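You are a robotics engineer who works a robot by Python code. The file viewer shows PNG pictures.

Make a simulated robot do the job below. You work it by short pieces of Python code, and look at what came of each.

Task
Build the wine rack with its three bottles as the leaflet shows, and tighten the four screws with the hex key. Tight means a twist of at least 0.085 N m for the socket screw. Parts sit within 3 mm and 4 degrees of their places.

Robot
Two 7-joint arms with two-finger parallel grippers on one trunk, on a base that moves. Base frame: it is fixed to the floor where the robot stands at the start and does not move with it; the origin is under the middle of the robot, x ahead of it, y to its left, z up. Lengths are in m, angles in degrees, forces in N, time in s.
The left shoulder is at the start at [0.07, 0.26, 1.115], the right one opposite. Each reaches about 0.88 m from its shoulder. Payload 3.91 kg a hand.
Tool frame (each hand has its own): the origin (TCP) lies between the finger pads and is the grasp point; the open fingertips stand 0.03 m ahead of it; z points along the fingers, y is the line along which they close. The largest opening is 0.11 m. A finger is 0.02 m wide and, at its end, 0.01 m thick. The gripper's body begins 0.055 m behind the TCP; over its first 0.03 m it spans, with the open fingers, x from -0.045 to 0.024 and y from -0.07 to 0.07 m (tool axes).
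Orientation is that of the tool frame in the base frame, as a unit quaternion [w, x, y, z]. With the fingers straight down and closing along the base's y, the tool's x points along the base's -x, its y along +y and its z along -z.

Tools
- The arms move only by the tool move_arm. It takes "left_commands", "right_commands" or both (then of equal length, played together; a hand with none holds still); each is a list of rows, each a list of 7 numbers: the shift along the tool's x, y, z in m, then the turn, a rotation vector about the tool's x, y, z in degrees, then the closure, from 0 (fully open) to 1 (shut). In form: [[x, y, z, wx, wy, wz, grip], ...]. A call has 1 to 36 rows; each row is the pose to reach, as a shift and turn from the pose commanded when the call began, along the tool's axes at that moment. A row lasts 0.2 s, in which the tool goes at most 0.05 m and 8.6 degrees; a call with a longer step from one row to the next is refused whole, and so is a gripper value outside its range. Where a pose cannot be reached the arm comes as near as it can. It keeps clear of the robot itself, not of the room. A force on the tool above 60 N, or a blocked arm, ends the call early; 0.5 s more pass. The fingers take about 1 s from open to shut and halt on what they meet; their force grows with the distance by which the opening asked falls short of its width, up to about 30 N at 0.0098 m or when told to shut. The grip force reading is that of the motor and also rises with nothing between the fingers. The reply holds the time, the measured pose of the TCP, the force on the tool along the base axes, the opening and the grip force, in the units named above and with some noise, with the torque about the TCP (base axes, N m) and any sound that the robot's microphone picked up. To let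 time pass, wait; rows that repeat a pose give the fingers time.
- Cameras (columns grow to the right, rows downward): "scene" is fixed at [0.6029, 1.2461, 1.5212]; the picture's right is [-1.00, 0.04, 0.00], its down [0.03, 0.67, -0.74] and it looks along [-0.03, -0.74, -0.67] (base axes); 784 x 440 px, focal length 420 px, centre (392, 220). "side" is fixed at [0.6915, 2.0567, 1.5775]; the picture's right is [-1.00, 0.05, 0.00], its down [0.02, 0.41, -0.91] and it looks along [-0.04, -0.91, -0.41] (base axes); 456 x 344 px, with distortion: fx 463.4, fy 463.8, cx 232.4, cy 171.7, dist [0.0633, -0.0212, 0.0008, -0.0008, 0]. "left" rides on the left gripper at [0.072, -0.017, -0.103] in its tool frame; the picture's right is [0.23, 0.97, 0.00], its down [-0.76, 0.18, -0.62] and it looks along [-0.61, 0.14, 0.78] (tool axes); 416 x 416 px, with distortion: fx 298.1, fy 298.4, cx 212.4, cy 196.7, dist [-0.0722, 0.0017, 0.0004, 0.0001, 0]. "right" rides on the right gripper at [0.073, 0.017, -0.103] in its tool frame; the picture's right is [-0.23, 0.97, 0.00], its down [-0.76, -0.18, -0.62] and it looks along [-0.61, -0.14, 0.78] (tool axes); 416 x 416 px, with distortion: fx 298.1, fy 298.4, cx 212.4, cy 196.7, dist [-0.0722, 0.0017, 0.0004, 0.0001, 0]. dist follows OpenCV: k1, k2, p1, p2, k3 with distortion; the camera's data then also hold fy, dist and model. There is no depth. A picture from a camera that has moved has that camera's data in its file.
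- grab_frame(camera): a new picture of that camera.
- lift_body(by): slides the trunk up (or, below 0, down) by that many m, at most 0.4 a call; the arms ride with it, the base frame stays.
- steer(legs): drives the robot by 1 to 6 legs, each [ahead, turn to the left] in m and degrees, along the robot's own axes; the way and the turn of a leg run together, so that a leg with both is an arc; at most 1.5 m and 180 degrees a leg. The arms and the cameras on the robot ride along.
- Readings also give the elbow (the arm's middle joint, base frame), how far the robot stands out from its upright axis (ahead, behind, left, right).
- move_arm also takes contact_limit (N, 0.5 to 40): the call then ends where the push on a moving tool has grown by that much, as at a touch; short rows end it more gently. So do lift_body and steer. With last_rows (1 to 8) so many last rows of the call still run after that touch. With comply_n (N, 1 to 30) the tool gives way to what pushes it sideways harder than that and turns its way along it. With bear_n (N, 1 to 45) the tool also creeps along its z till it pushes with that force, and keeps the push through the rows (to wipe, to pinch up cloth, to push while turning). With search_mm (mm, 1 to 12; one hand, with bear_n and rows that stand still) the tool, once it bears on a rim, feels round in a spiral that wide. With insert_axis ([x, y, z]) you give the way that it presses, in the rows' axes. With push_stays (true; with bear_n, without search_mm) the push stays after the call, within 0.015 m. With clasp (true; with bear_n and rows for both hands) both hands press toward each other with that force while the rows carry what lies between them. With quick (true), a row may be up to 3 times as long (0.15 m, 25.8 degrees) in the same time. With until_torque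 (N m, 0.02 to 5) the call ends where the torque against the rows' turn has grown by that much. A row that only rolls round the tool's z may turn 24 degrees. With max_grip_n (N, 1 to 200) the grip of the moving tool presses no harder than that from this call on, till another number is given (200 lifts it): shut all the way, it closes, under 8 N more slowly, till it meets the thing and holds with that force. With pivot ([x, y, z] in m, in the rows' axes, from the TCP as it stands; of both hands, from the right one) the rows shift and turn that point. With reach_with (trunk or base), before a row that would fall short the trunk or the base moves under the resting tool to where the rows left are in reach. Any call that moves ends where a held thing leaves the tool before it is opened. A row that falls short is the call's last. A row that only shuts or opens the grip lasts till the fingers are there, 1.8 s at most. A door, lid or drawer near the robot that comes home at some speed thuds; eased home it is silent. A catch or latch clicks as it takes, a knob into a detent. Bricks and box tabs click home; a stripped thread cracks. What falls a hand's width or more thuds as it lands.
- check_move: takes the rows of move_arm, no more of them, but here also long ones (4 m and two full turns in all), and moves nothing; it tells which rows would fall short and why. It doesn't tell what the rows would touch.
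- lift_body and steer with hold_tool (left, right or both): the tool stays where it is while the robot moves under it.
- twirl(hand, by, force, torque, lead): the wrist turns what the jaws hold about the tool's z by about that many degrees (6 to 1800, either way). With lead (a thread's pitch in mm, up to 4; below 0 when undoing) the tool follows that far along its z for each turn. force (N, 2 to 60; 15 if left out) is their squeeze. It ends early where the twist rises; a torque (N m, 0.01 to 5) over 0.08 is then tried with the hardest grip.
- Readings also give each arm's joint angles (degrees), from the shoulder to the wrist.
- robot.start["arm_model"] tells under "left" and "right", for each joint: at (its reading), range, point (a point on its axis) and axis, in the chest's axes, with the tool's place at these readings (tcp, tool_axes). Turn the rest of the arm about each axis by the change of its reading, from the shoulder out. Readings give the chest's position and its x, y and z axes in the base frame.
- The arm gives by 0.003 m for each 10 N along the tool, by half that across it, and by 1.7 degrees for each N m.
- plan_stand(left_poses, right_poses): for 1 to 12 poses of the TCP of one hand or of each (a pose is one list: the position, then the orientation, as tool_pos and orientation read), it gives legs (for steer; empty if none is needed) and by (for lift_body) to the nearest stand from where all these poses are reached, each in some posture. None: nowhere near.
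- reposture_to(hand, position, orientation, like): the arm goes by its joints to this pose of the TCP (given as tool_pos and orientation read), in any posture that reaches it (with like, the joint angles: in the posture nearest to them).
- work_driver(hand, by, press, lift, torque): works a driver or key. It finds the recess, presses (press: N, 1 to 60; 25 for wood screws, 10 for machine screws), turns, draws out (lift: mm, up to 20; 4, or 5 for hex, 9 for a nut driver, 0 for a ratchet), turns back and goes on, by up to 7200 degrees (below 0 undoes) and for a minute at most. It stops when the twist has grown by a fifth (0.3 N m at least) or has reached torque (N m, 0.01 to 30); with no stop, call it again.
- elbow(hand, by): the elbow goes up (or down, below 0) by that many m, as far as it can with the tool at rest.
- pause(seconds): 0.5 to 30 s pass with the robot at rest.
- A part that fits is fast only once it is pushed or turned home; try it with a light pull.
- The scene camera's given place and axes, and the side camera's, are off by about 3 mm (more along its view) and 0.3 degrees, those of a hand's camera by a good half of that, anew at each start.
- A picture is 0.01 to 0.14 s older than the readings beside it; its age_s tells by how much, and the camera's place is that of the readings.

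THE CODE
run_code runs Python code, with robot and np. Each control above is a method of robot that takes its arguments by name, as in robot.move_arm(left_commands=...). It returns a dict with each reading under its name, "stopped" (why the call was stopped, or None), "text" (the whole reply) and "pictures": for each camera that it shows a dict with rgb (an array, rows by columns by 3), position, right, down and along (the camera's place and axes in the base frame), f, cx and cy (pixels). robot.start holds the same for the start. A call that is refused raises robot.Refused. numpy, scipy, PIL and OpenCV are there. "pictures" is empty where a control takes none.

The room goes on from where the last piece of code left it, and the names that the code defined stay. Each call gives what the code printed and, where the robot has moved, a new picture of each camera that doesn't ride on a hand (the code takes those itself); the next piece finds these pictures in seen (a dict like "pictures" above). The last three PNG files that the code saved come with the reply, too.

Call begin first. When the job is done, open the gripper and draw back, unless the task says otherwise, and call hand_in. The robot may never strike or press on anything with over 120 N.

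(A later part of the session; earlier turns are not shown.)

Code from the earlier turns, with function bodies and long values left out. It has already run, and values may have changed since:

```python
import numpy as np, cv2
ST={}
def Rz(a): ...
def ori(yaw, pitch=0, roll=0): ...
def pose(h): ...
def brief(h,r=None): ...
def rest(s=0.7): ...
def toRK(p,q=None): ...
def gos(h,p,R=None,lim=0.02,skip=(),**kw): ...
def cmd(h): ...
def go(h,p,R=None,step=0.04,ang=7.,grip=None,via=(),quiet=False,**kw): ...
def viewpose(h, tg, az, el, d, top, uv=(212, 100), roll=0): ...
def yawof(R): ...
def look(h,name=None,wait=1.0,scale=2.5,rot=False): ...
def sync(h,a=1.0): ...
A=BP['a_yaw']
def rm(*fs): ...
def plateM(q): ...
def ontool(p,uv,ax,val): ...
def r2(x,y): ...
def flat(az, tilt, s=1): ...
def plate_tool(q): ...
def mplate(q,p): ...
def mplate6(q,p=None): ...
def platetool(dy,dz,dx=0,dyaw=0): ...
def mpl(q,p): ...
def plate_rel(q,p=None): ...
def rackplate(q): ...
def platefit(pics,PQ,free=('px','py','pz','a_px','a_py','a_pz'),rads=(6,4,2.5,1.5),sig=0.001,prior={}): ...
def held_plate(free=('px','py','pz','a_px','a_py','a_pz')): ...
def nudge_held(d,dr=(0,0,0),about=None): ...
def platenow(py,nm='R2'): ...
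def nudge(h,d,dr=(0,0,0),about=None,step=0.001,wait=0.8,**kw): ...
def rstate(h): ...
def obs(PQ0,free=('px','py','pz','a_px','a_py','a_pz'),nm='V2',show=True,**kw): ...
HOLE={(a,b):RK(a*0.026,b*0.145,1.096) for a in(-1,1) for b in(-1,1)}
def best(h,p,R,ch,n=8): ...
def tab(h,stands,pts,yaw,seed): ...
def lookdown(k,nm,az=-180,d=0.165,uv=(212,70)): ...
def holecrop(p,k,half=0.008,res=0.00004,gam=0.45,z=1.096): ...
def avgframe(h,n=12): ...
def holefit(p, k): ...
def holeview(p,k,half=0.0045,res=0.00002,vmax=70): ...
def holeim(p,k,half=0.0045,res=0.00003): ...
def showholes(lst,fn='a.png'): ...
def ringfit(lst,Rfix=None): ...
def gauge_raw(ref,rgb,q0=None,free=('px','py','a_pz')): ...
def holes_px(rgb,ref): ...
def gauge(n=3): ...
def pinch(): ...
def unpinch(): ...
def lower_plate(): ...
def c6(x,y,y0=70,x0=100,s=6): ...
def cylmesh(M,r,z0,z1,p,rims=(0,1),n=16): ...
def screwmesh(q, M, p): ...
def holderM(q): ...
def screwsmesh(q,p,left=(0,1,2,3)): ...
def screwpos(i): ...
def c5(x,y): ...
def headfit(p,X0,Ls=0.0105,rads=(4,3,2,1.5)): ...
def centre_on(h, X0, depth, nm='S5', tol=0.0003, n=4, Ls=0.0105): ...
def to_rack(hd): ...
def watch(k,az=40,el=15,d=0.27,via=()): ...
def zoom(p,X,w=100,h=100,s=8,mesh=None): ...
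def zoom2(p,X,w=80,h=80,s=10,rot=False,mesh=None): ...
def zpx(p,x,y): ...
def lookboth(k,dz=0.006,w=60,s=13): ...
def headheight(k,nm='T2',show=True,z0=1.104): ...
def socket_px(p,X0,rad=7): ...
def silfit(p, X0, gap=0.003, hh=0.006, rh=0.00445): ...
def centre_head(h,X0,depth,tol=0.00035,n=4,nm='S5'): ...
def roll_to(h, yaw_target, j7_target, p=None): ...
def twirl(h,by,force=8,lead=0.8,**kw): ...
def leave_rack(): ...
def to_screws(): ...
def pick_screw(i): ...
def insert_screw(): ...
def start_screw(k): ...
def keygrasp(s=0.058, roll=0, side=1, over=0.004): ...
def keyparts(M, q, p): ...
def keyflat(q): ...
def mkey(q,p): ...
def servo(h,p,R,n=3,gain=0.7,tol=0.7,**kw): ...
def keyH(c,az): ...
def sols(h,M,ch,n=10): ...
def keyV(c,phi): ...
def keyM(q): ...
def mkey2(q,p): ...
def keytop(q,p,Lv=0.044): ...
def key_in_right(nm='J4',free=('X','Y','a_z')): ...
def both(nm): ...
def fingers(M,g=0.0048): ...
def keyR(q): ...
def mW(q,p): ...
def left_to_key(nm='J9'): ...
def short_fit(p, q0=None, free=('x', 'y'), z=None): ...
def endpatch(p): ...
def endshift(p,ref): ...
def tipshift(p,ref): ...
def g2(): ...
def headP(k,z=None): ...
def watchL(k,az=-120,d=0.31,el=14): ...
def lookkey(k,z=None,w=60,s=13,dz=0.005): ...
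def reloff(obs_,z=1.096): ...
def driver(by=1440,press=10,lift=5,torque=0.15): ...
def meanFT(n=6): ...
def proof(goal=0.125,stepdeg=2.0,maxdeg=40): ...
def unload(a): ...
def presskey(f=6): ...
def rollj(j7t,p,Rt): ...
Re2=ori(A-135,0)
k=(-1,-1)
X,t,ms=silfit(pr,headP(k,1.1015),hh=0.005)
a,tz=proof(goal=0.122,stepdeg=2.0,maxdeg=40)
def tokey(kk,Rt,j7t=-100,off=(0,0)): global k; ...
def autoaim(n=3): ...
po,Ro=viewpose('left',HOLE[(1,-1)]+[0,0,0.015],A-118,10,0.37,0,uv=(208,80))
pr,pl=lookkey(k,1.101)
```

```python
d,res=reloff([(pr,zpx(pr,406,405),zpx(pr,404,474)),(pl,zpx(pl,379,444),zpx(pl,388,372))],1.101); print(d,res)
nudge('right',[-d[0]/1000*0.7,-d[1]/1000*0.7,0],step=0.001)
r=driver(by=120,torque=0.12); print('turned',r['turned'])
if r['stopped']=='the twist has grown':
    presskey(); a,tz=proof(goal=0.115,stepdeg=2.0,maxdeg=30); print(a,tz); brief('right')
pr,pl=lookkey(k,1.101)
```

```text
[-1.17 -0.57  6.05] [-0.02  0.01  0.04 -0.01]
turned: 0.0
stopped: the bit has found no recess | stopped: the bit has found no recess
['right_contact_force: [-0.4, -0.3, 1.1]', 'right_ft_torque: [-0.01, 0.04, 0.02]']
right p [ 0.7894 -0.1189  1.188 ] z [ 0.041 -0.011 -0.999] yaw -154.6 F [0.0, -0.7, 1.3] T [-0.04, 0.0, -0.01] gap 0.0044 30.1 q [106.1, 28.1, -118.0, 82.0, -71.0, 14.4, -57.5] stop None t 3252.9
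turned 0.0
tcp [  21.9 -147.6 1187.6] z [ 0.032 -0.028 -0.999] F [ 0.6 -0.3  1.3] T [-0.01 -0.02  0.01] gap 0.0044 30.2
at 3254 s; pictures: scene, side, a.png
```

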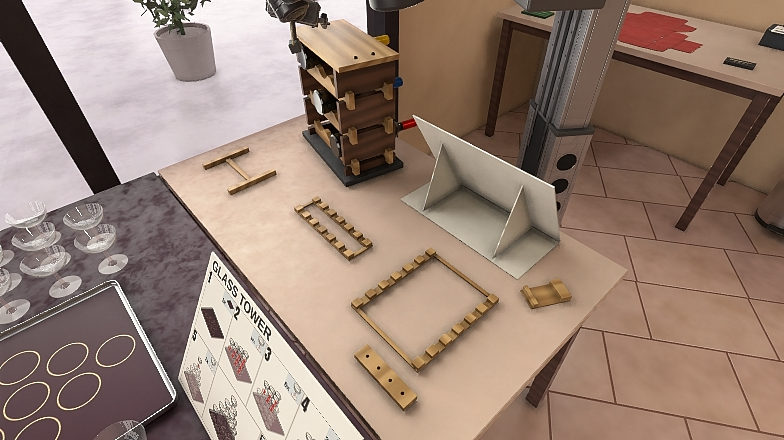

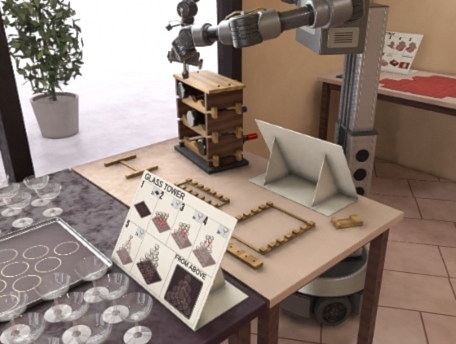

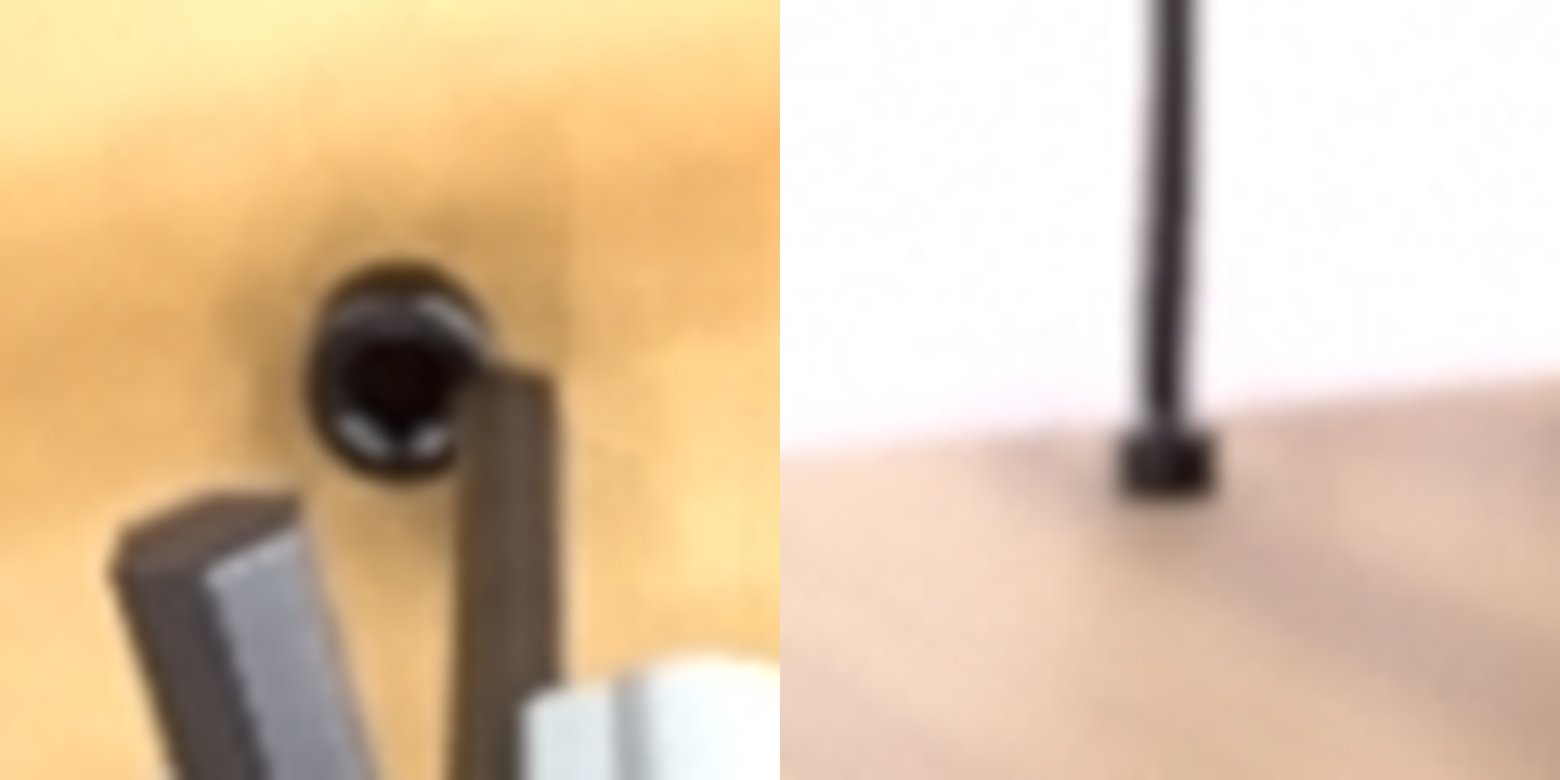

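```python
nudge('right',[0,0,0.008],step=0.002)
PH={(1,1):-78.0,(-1,1):155.6,(1,-1):116.7,(-1,-1):-140.7}
Rt=ori(PH[k]+120-360+1,0)
gos('right',headP(k,1.101)+Rz(A)@[-0.0008,-0.0012,0.086+0.004],Rt,quiet=True,lim=0.005,step=0.002,ang=4); rest(0.8); brief('right')
pr,pl=lookkey(k,1.101)
X,t,ms=silfit(pr,headP(k,1.101),hh=0.005); print((toRK(X)*1000).round(1),(t*1000).round(2))
```

```text
right p [ 0.794  -0.1171  1.1889] z [-0.005  0.002 -1.   ] yaw -122.8 F [-0.2, 0.7, 0.4] T [-0.01, 0.0, 0.01] gap 0.0044 30.3 q [107.8, 25.6, -122.9, 78.8, -68.6, 20.8, -90.2] stop None t 3258.7
tcp [  26.7 -147.3 1189.4] z [-0.005  0.003 -1.   ] F [-0.4  0.5 -0.2] T [0.   0.01 0.01] gap 0.0044 30.0
[  27.1 -145.4 1101. ] [ 1.54 -0.99 88.37]
at 3259 s; pictures: scene, side, a.png
```

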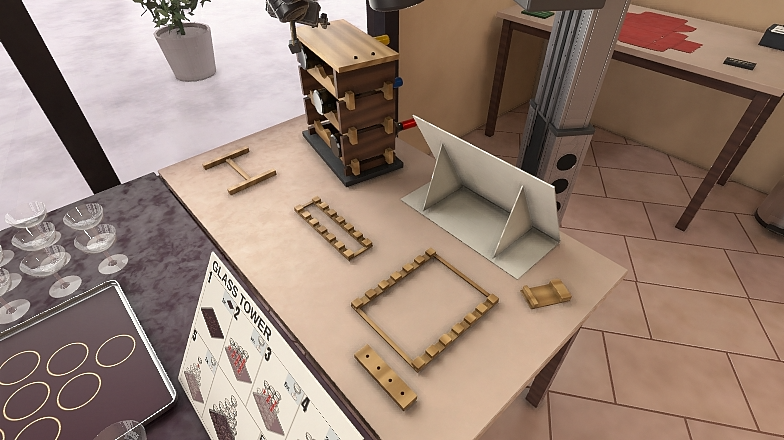

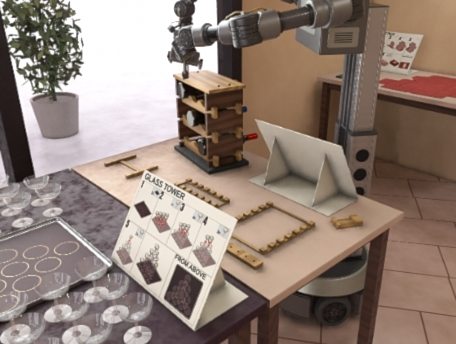

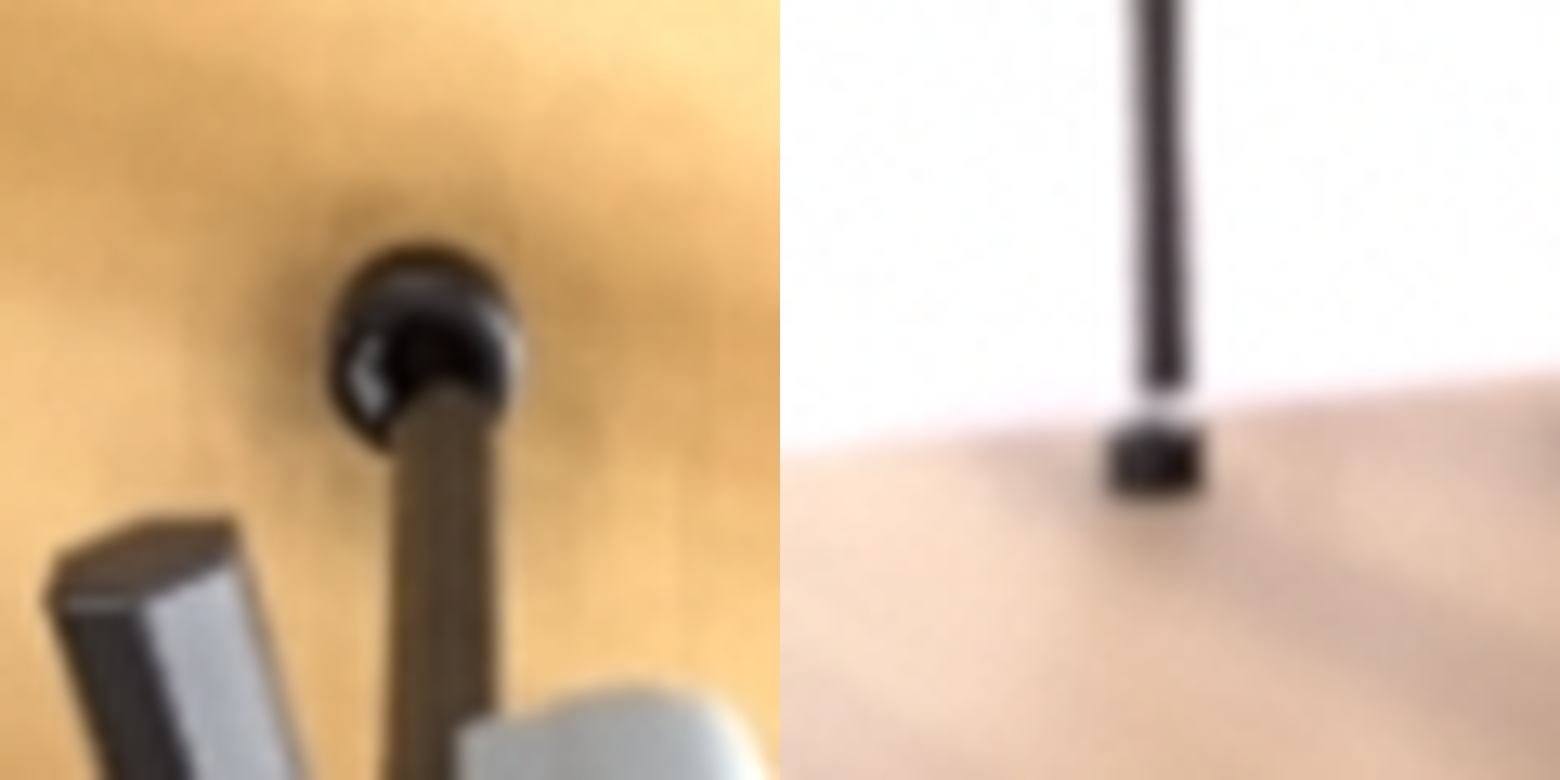

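```python
d,res=reloff([(pr,zpx(pr,425,365),zpx(pr,442,422)),(pl,zpx(pl,376,430),zpx(pl,385,385))],1.101); print(d,res)
nudge('right',[-d[0]/1000*0.8,-d[1]/1000*0.8,-0.001],step=0.001)
def lower(maxmm=9,f=3):
    for i in range(maxmm):
        nudge('right',[0,0,-0.001],wait=0.5); F=np.array(ST['right_mean force'] if 'right_mean force' in ST else ST['right_contact_force'])
        print(round(pose('right')[0][2]*1000,1),(Rz(A).T@F).round(1),end=' | ')
        if F[2]>f: break
    print()
pr,pl=lookkey(k,1.101)
X,t,ms=silfit(pr,headP(k,1.101),hh=0.005); print((toRK(X)*1000).round(1),(t*1000).round(2))
```

```text
[-1.32 -1.22  3.57] [-0.07  0.08  0.19 -0.06]
tcp [  25.7 -146.1 1188.8] z [-0.005  0.004 -1.   ] F [-0.5 -0.7  0.2] T [-0.02 -0.04  0.02] gap 0.0044 30.5
[  25.4 -144.9 1101. ] [ 0.55 -0.68 87.79]
at 3261 s; pictures: scene, side, a.png
```

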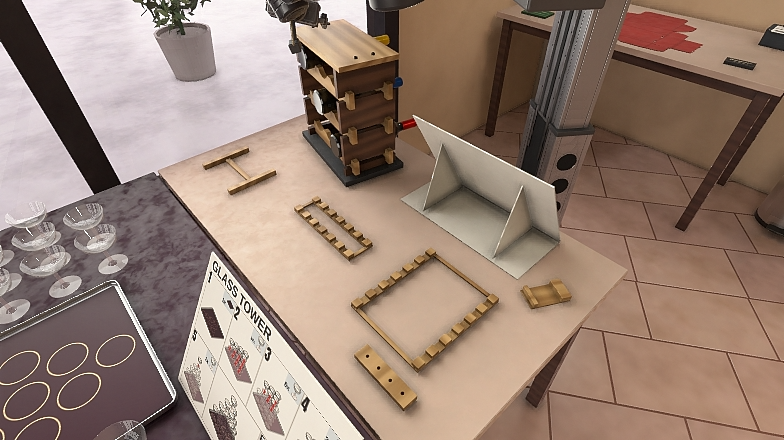

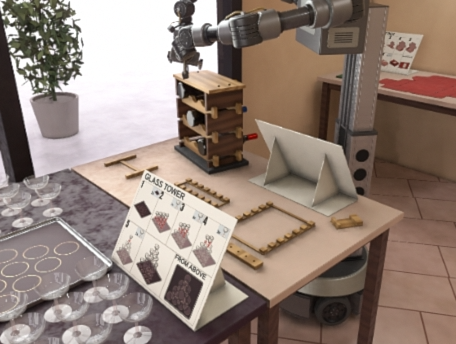

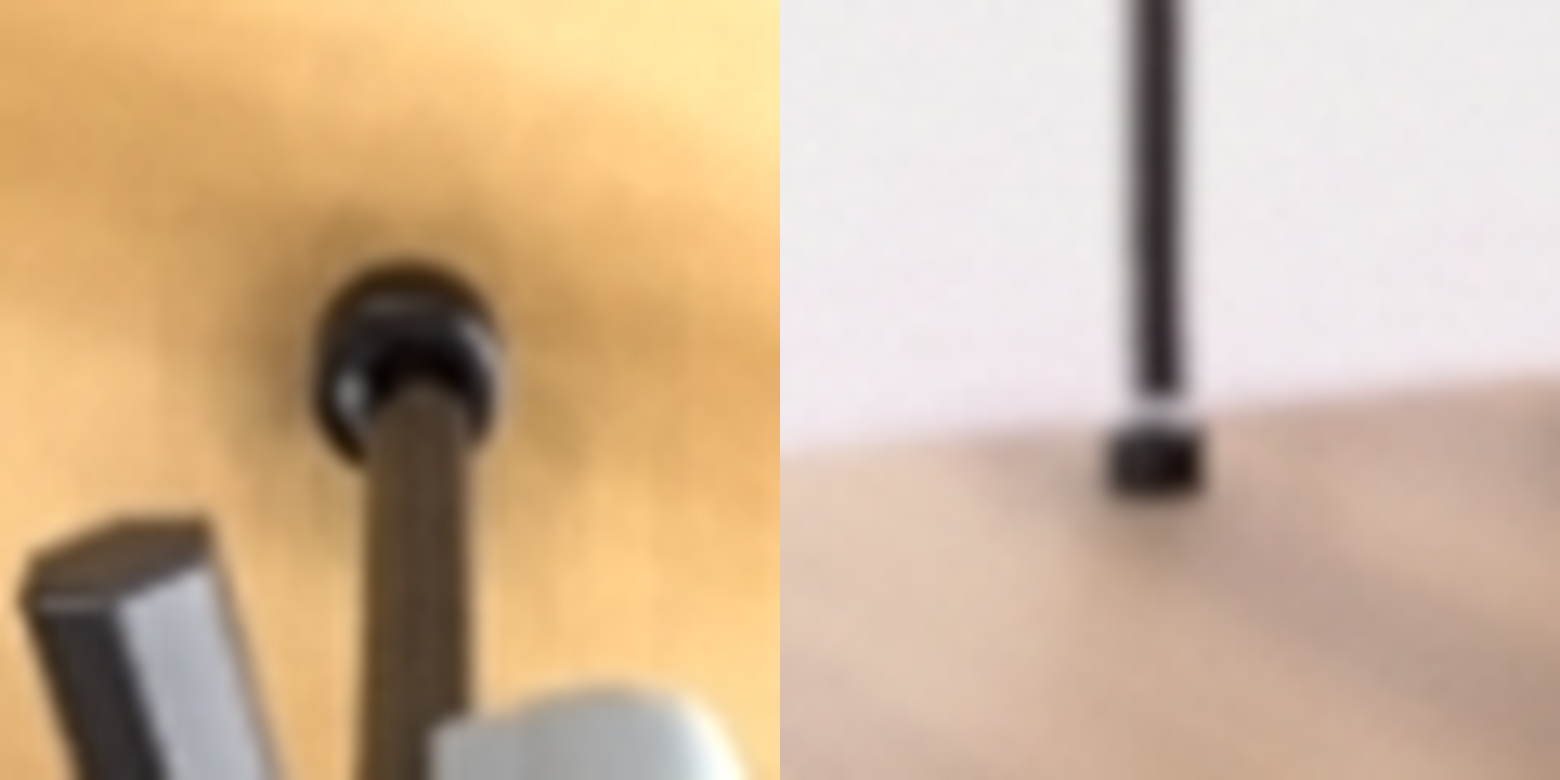

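```python
d,res=reloff([(pr,zpx(pr,408,382),zpx(pr,416,420)),(pl,zpx(pl,376,430),zpx(pl,380,391))],1.101); print(d,res)
nudge('right',[-d[0]/1000*0.8,-d[1]/1000*0.8,0],step=0.001)
lower()
pr,pl=lookkey(k,1.101)
```

```text
[-0.59 -0.57  3.25] [-0.03  0.04  0.1  -0.03]
1187.8 [-0.4  0.1 -0.2] | 1187.0 [ 0.1 -0.2  0.2] | 1187.0 [ 1.2 -0.8  0.8] | 1186.9 [ 1.6 -0.3  2.6] | 1186.7 [ 1.  -0.7  4.8] | 
tcp [  26.6 -144.  1186.3] z [-0.002  0.003 -1.   ] F [ 0.6 -1.   6.7] T [-0.08 -0.13  0.07] gap 0.0044 30.1
at 3268 s; pictures: scene, side, a.png
```

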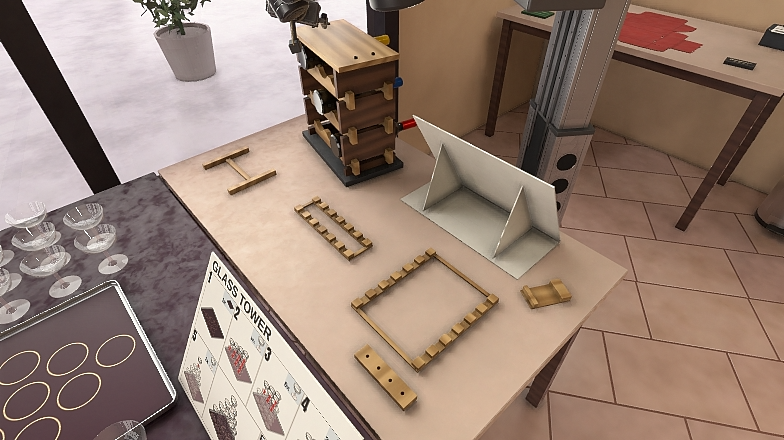

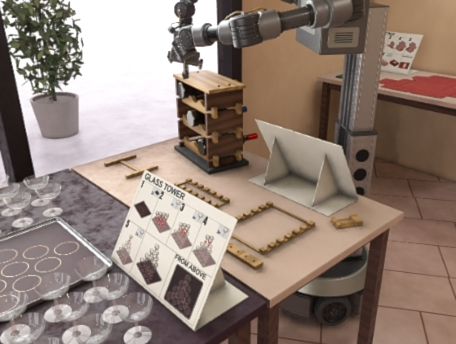

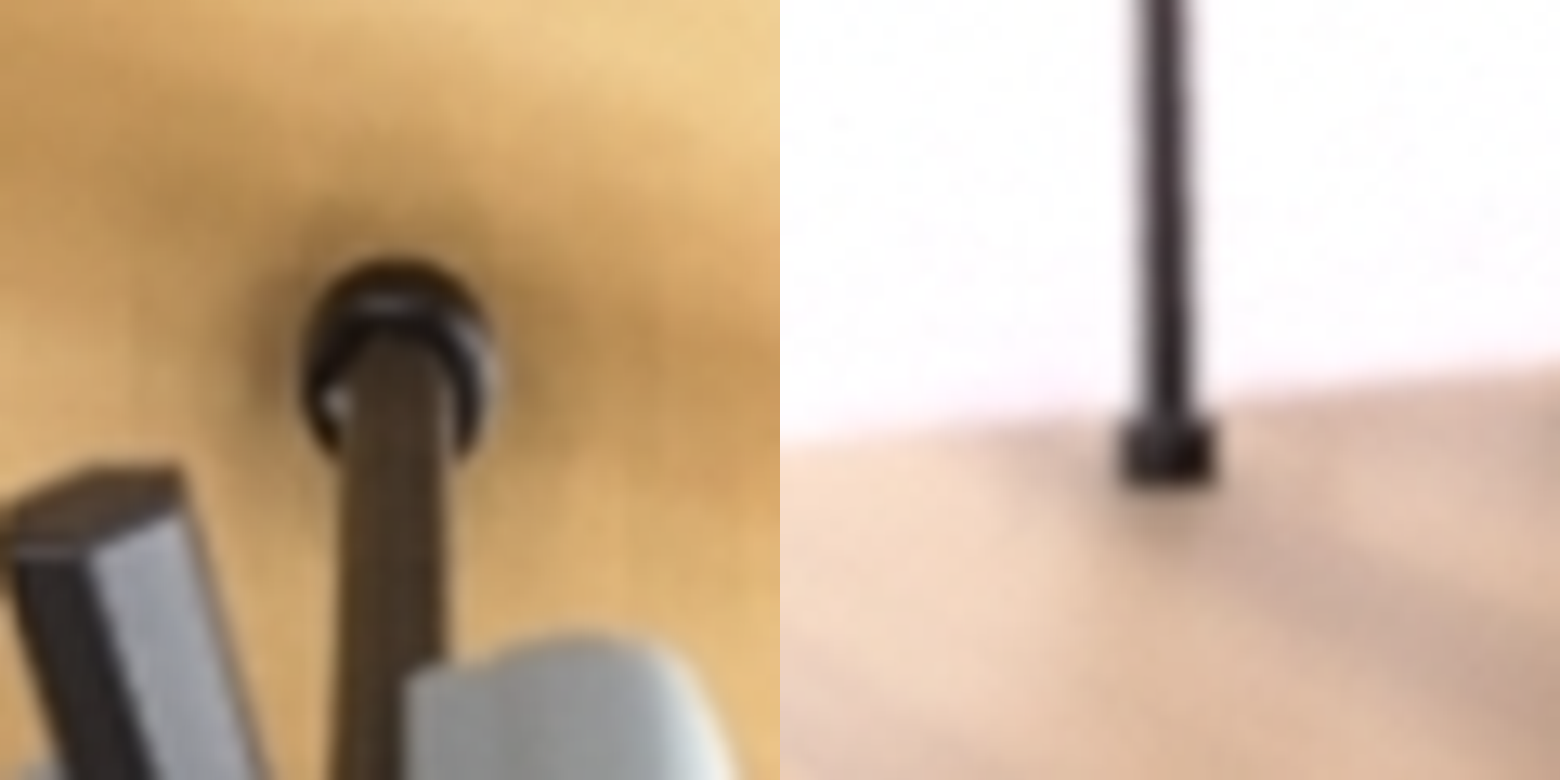

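```python
def wiggle(seq):
    for s in seq:
        pc,Rc_=cmd('right'); go('right',pc,Rc_@Rz(s),ang=0.7,quiet=True); F,Tq=meanFT(2)
        z=pose('right')[0][2]; print(s,'yaw',round(yawof(pose('right')[1]),1),'z',round(z*1000,1),F.round(1),Tq.round(3))
        if z<1.1848 or -F[2]<2: return True
        if abs(Tq[2])>0.09: return False
    return False
F,Tq=meanFT(4); print(F.round(1),Tq.round(3))
print(wiggle([-3,-3,-3]))
pr,pl=lookkey(k,1.101)
```

```text
[ 0.6  1.  -4.9] [ 0.008 -0.047 -0.055]
-3 yaw -119.5 z 1184.6 [-0.6 -0.6 -0.5] [-0.018  0.046  0.   ]
True
tcp [  27.  -144.1 1184. ] z [-0.006  0.004 -1.   ] F [ 0.2  0.6 -0.8] T [-0.01  0.02  0.03] gap 0.0044 30.1
at 3273 s; pictures: scene, side, a.png
```

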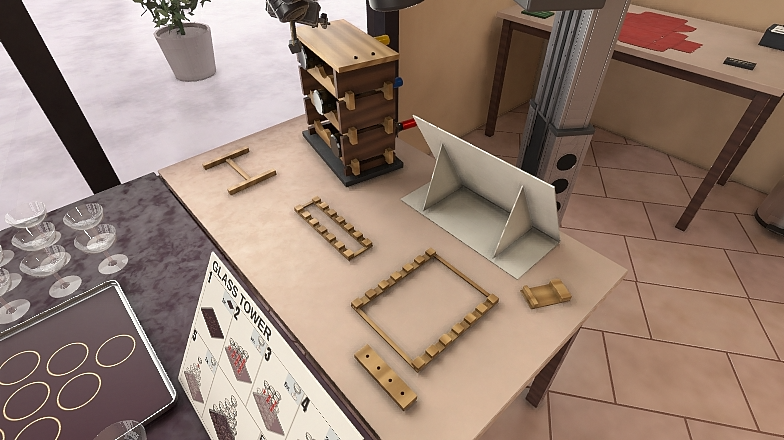

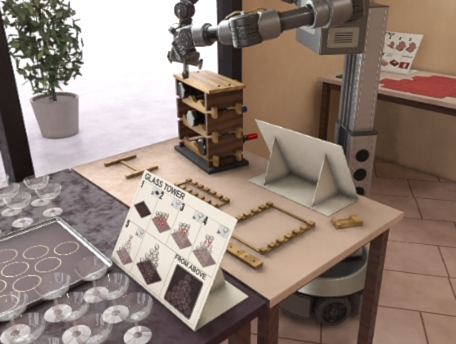

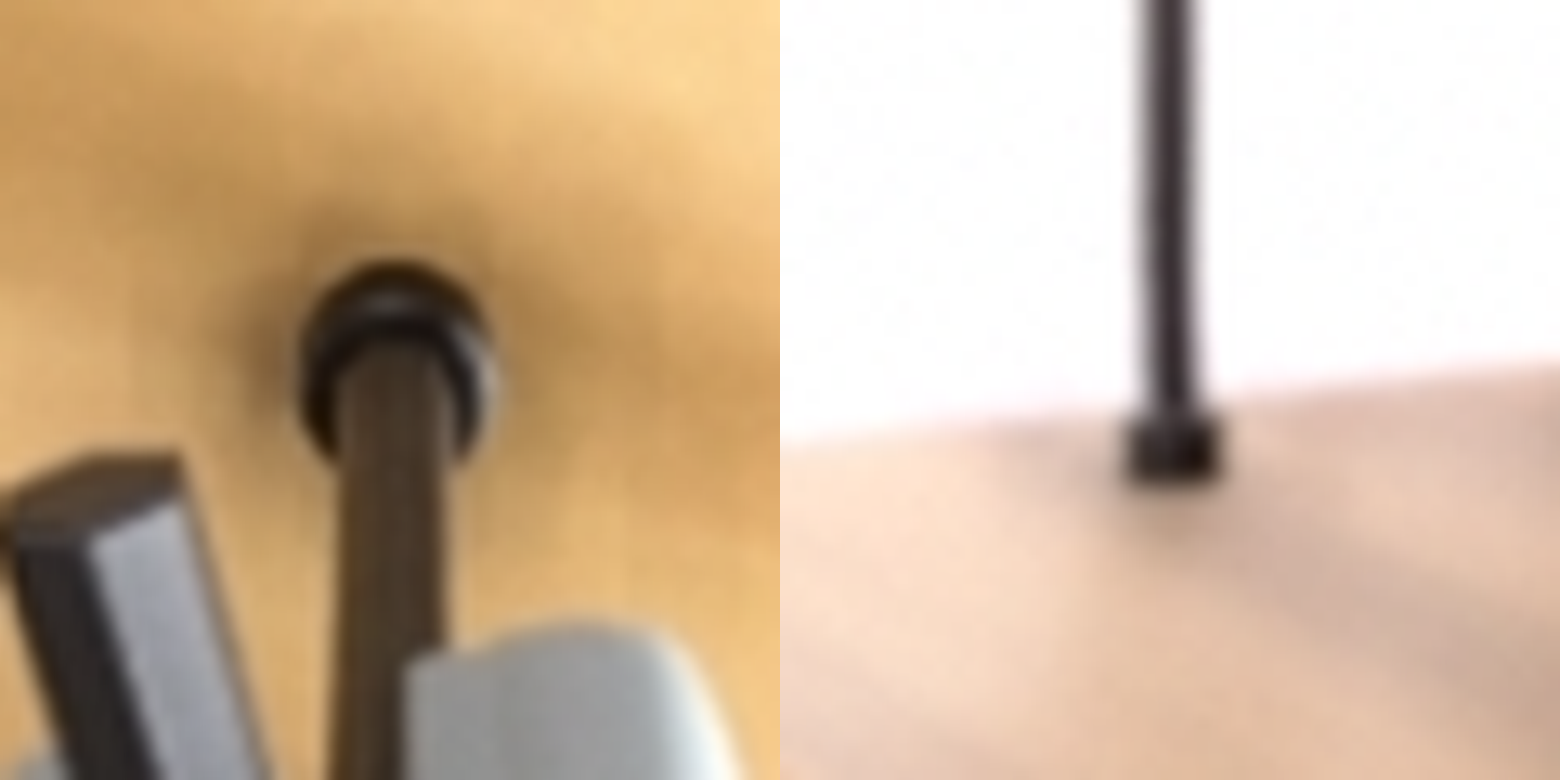

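```python
presskey(); a,tz=proof(goal=0.118,stepdeg=2.0,maxdeg=24); print(a,tz); brief('right')
pr,pl=lookkey(k,1.101)
```

```text
0.0 [ 0.7  0.1 -0.2] [ 0.021 -0.082  0.02 ]
0.0 [0.1 0.7 0.2] [ 0.039 -0.002  0.015]
-1.4 [ 0.5  0.8 -2.8] [-0.047  0.005 -0.01 ]
-1.4 [ 0.   0.6 -3. ] [ 0.005 -0.003  0.015]
-1.4 [-0.2  0.1 -3.4] [-0.056  0.005  0.005]
-1.4 [-0.3  0.3 -5.3] [ 0.03  -0.008  0.   ]
-1.5 [-0.6  0.4 -9. ] [ 0.066 -0.035  0.   ]
start F [-0.6 -0.4 -8.9] T [-0.045 -0.004 -0.013]
2.0 yaw 1.5 F [-0.1  0.8 -8.5] T [ 0.038 -0.014 -0.037] gap 0.0044 []
4.0 yaw 3.5 F [ 0.4  0.4 -8.4] T [-0.025  0.064 -0.104] gap 0.0044 []
5.0 yaw 4.5 F [ 0.5  0.2 -8.4] T [-0.044  0.05  -0.119] gap 0.0044 []
held: T [-0.024  0.072 -0.098]
6.0 yaw 5.6 F [-0.8 -0.7 -6.4] T [-0.096  0.109 -0.11 ] gap 0.0044 []
7.0 yaw 6.7 F [ 0.2 -0.4 -6.4] T [-0.043  0.06  -0.11 ] gap 0.0044 []
8.0 yaw 7.8 F [ 0.1 -0.5 -5.9] T [-0.064  0.087 -0.111] gap 0.0044 []
9.0 yaw 8.6 F [-0.8  0.2 -6.7] T [-0.061  0.146 -0.14 ] gap 0.0044 []
held: T [-0.066  0.093 -0.12 ]
9.0 0.12034065188681135
right p [ 0.7934 -0.1142  1.1833] z [-0.002  0.004 -1.   ] yaw -128.3 F [0.2, -0.9, 6.6] T [-0.02, -0.12, 0.14] gap 0.0044 30.4 q [106.5, 25.8, -121.6, 78.6, -69.0, 19.5, -84.7] stop None t 3321.3
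tcp [  26. -145. 1183.] z [-0.001  0.004 -1.   ] F [-1.  -0.5  6.3] T [-0.04 -0.07  0.12] gap 0.0044 30.3
at 3322 s; pictures: scene, side, a.png
```

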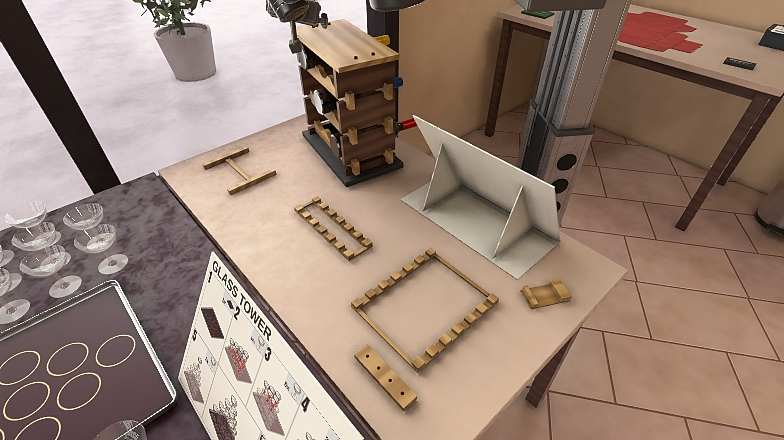

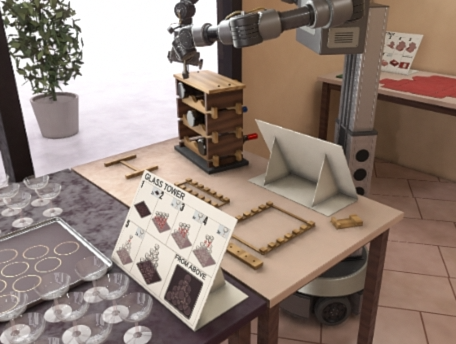

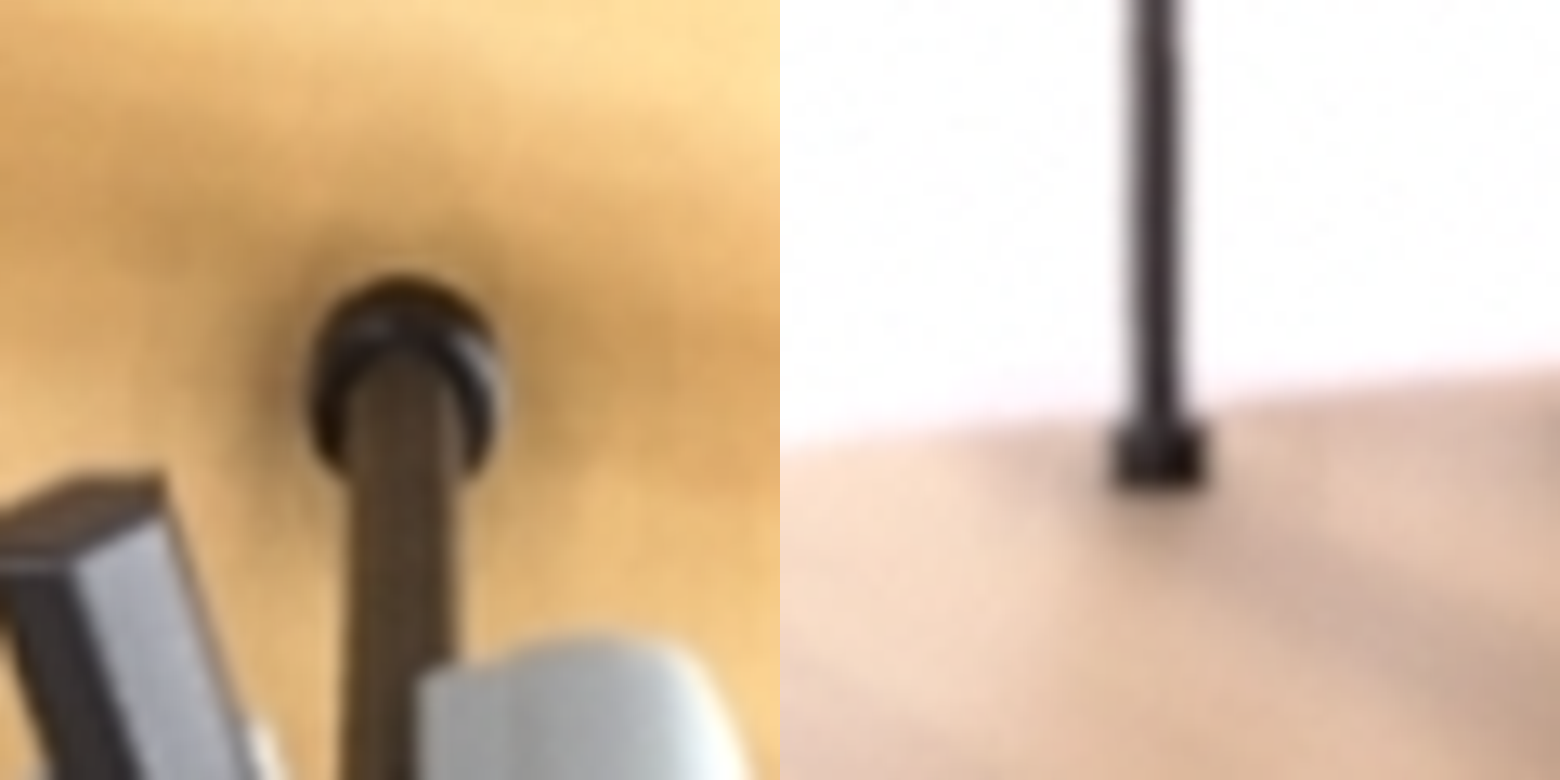

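```python
unload(7)
nudge('right',[0,0,0.018],step=0.005)
sync('left'); po,Ro=viewpose('left',HOLE[(1,1)]+[0,0,0.015],A-110,8,0.30,0,uv=(208,80))
gos('left',po,Ro,quiet=True,grip=0.0,via=[(po+Rz(A)@[0.04,-0.08,0.04],Ro)]); brief('left')
tokey((1,1),ori(-75,0),off=(0.001,-0.002))
pr,pl=lookkey(k,1.101)
X,t,ms=silfit(pr,headP(k,1.101),hh=0.005); print((toRK(X)*1000).round(1),(t*1000).round(2))
```

```text
eased [-0.9 -0.3 -4.5] [0.013 0.024 0.02 ]
right p [ 0.7942 -0.1147  1.1954] z [-0.003 -0.002 -1.   ] yaw -121.7 F [0.4, -0.3, 0.5] T [0.01, 0.03, 0.0] gap 0.0044 29.9 q [108.2, 25.2, -122.5, 78.3, -69.3, 21.2, -91.4] stop None t 3327.7
left p [0.6273 0.3088 1.1751] z [ 0.159 -0.889 -0.429] yaw -85.9 F [1.3, -0.1, 0.1] T [0.02, -0.02, -0.03] gap 0.1097 0.0 q [69.6, 57.1, -88.8, 113.2, -24.1, 18.3, 47.0] stop None t 3331.9
right p [0.6559 0.1372 1.194 ] z [-0.004  0.001 -1.   ] yaw -75.4 F [0.3, -0.3, 0.1] T [-0.03, 0.01, 0.0] gap 0.0044 30.0 q [111.6, -0.7, -117.1, 95.7, -60.7, 19.1, -93.7] stop None t 3341.0
tcp [  27.9  141.9 1194.4] z [-0.004  0.003 -1.   ] F [ 0.4 -0.2  1. ] T [ 0.    0.01 -0.03] gap 0.0044 30.7
[  27.7  145.3 1101. ] [ 3.12 -0.59 93.4 ]
at 3342 s; pictures: scene, side, a.png
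```

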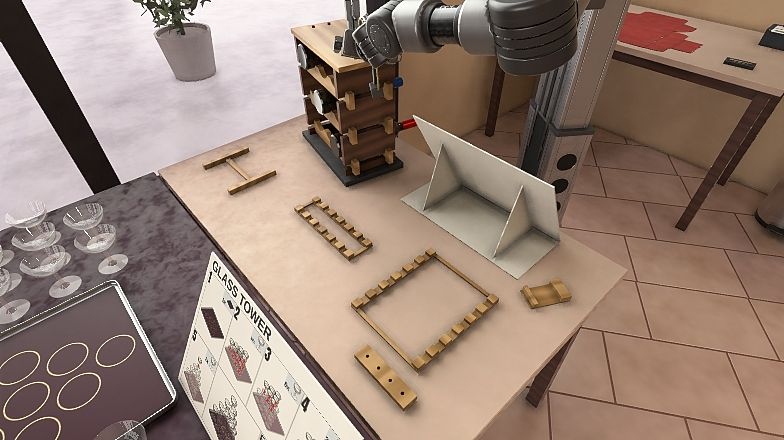

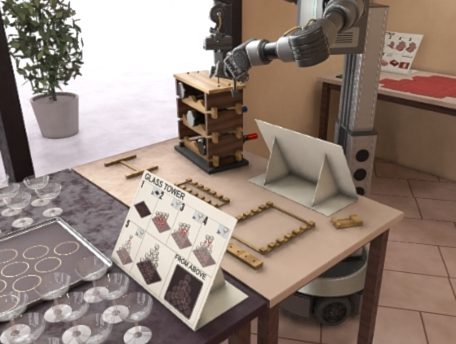

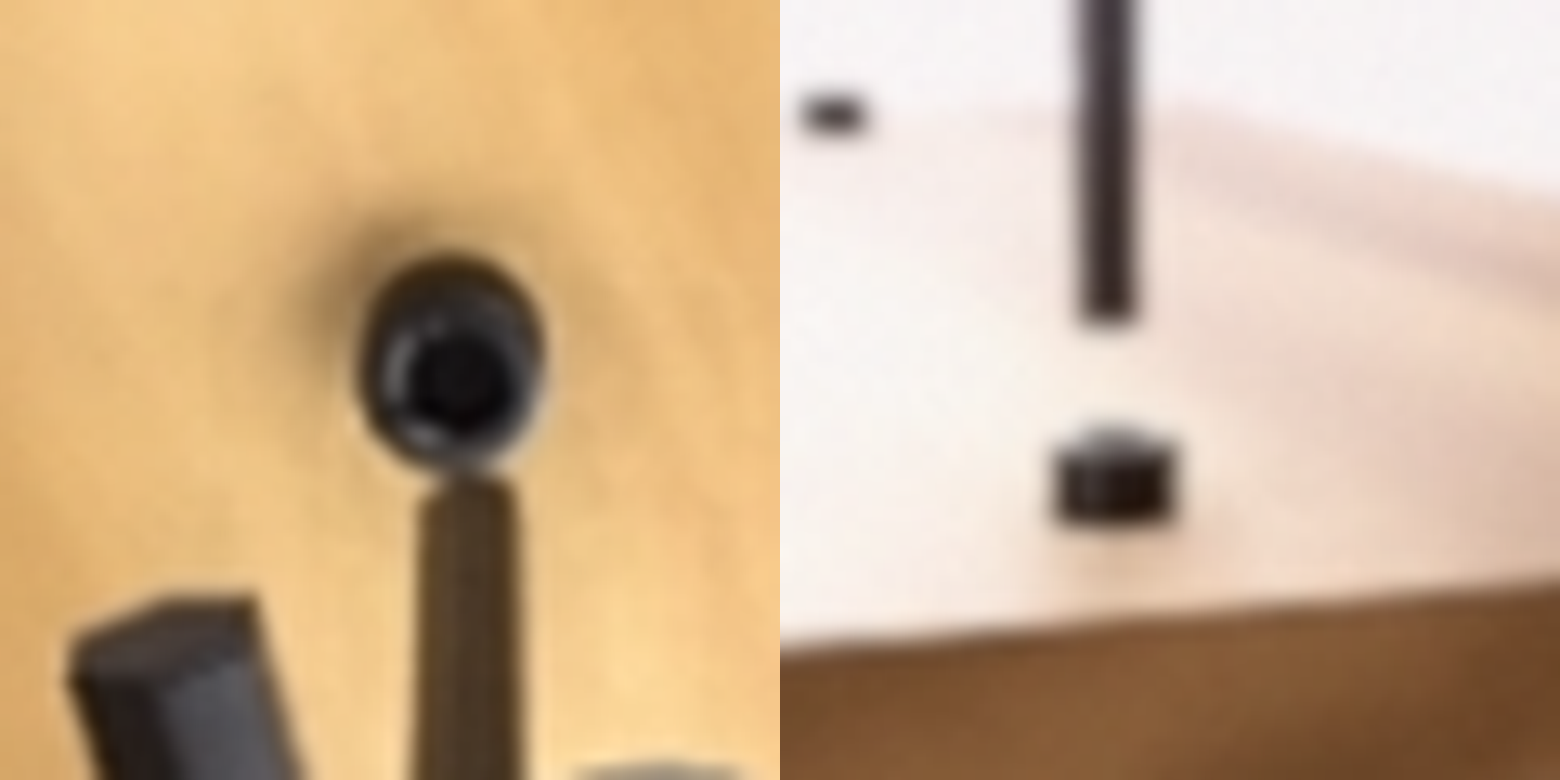

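```python
d,res=reloff([(pr,zpx(pr,453,378),zpx(pr,467,510)),(pl,zpx(pl,335,446),zpx(pl,329,320))],1.101); print(d,res)
nudge('right',[-d[0]/1000*0.9,-d[1]/1000*0.9,-(d[2]-3.5)/1000],step=0.001)
pr,pl=lookkey(k,1.101)
X,t,ms=silfit(pr,headP(k,1.101),hh=0.005); print((toRK(X)*1000).round(1),(t*1000).round(2))
```

```text
[-0.95 -3.62  8.41] [ 0.08 -0.01 -0.13  0.01]
tcp [  29.3  145.4 1188.7] z [-0.005  0.003 -1.   ] F [-0.5  0.3 -0.2] T [-0.02 -0.02 -0.01] gap 0.0044 30.2
[  28.6  145.1 1101. ] [-0.54 -0.13 87.75]
at 3344 s; pictures: scene, side, a.png
```

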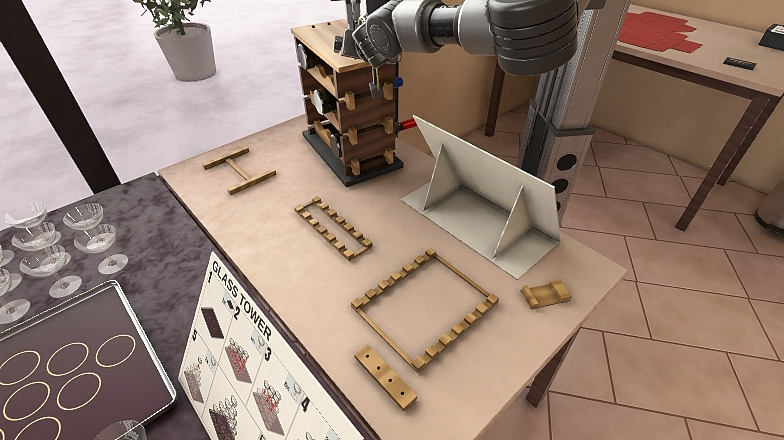

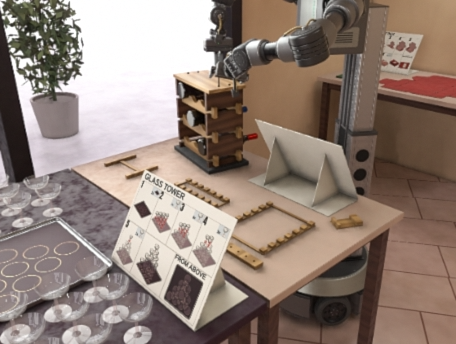

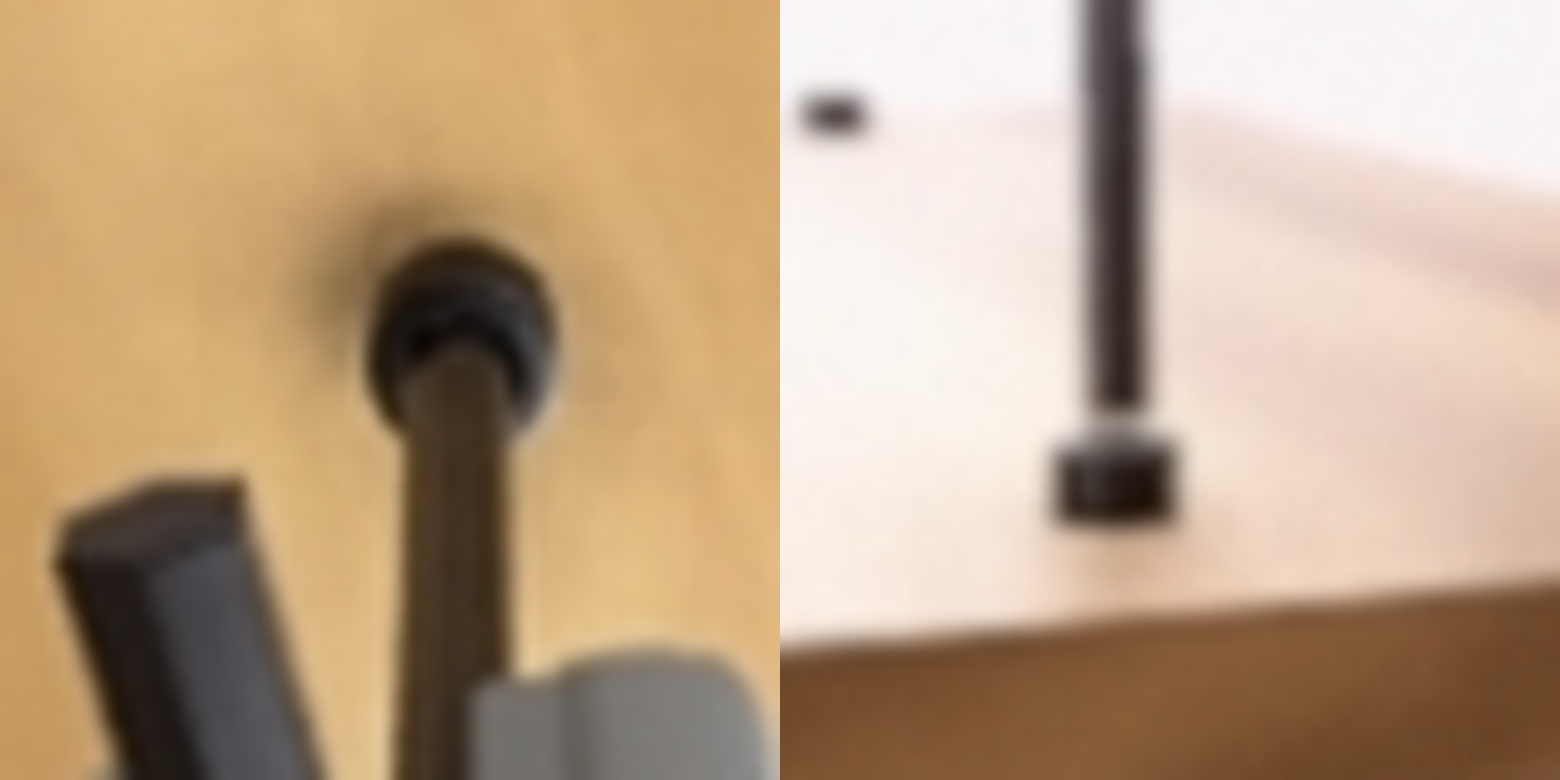

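```python
lower(10)
if pose('right')[0][2]>1.1850:
    F,Tq=meanFT(4); print(F.round(1),Tq.round(3))
    inn=wiggle([-3,-3] if Tq[2]<-0.02 else [3,3])
else: inn=True
if inn:
    presskey(); a,tz=proof(goal=0.115,stepdeg=2.0,maxdeg=24); print(a,tz); brief('right')
pr,pl=lookkey(k,1.101)
```

```text
1188.4 [-0.6 -0.3 -0.6] | 1188.2 [0.1 0.  0.3] | 1188.2 [ 0.  -0.2  2.8] | 1184.2 [ 1.   0.8 -0.2] | 1183.3 [1.5 0.7 0.5] | 1183.1 [0.7 0.  2.8] | 1183.0 [ 1.  -0.8  5.4] | 
0.0 [-1.1  0.2 -5.8] [-0.075  0.061 -0.02 ]
-0.1 [-0.   0.1 -7.8] [-0.051 -0.02   0.   ]
start F [-0.3 -0.  -7.6] T [-0.061  0.006 -0.023]
2.0 yaw 1.6 F [ 0.3  0.  -7.5] T [ 0.006 -0.049 -0.01 ] gap 0.0044 []
4.0 yaw 3.6 F [ 0.6  0.1 -5.4] T [-0.044  0.011 -0.03 ] gap 0.0044 []
6.0 yaw 5.6 F [ 0.4  1.1 -6.1] T [ 0.058  0.034 -0.104] gap 0.0044 []
7.0 yaw 6.4 F [-0.   0.9 -5.2] T [ 0.02   0.071 -0.104] gap 0.0044 []
8.0 yaw 7.5 F [-0.2  0.6 -7.8] T [-0.023  0.138 -0.157] gap 0.0044 []
held: T [-0.039  0.094 -0.124]
8.0 0.12415189076226556
right p [0.654  0.1409 1.184 ] z [ 0.  0. -1.] yaw -83.0 F [-0.2, 0.6, 7.3] T [0.11, -0.05, 0.1] gap 0.0044 29.8 q [109.6, -1.2, -116.4, 95.1, -61.7, 17.3, -86.3] stop None t 3376.8
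tcp [  27.8  145.6 1183.8] z [-0.001 -0.    -1.   ] F [0.2 0.7 8.1] T [ 0.03 -0.1   0.15] gap 0.0044 30.1
at 3377 s; pictures: scene, side, a.png
```

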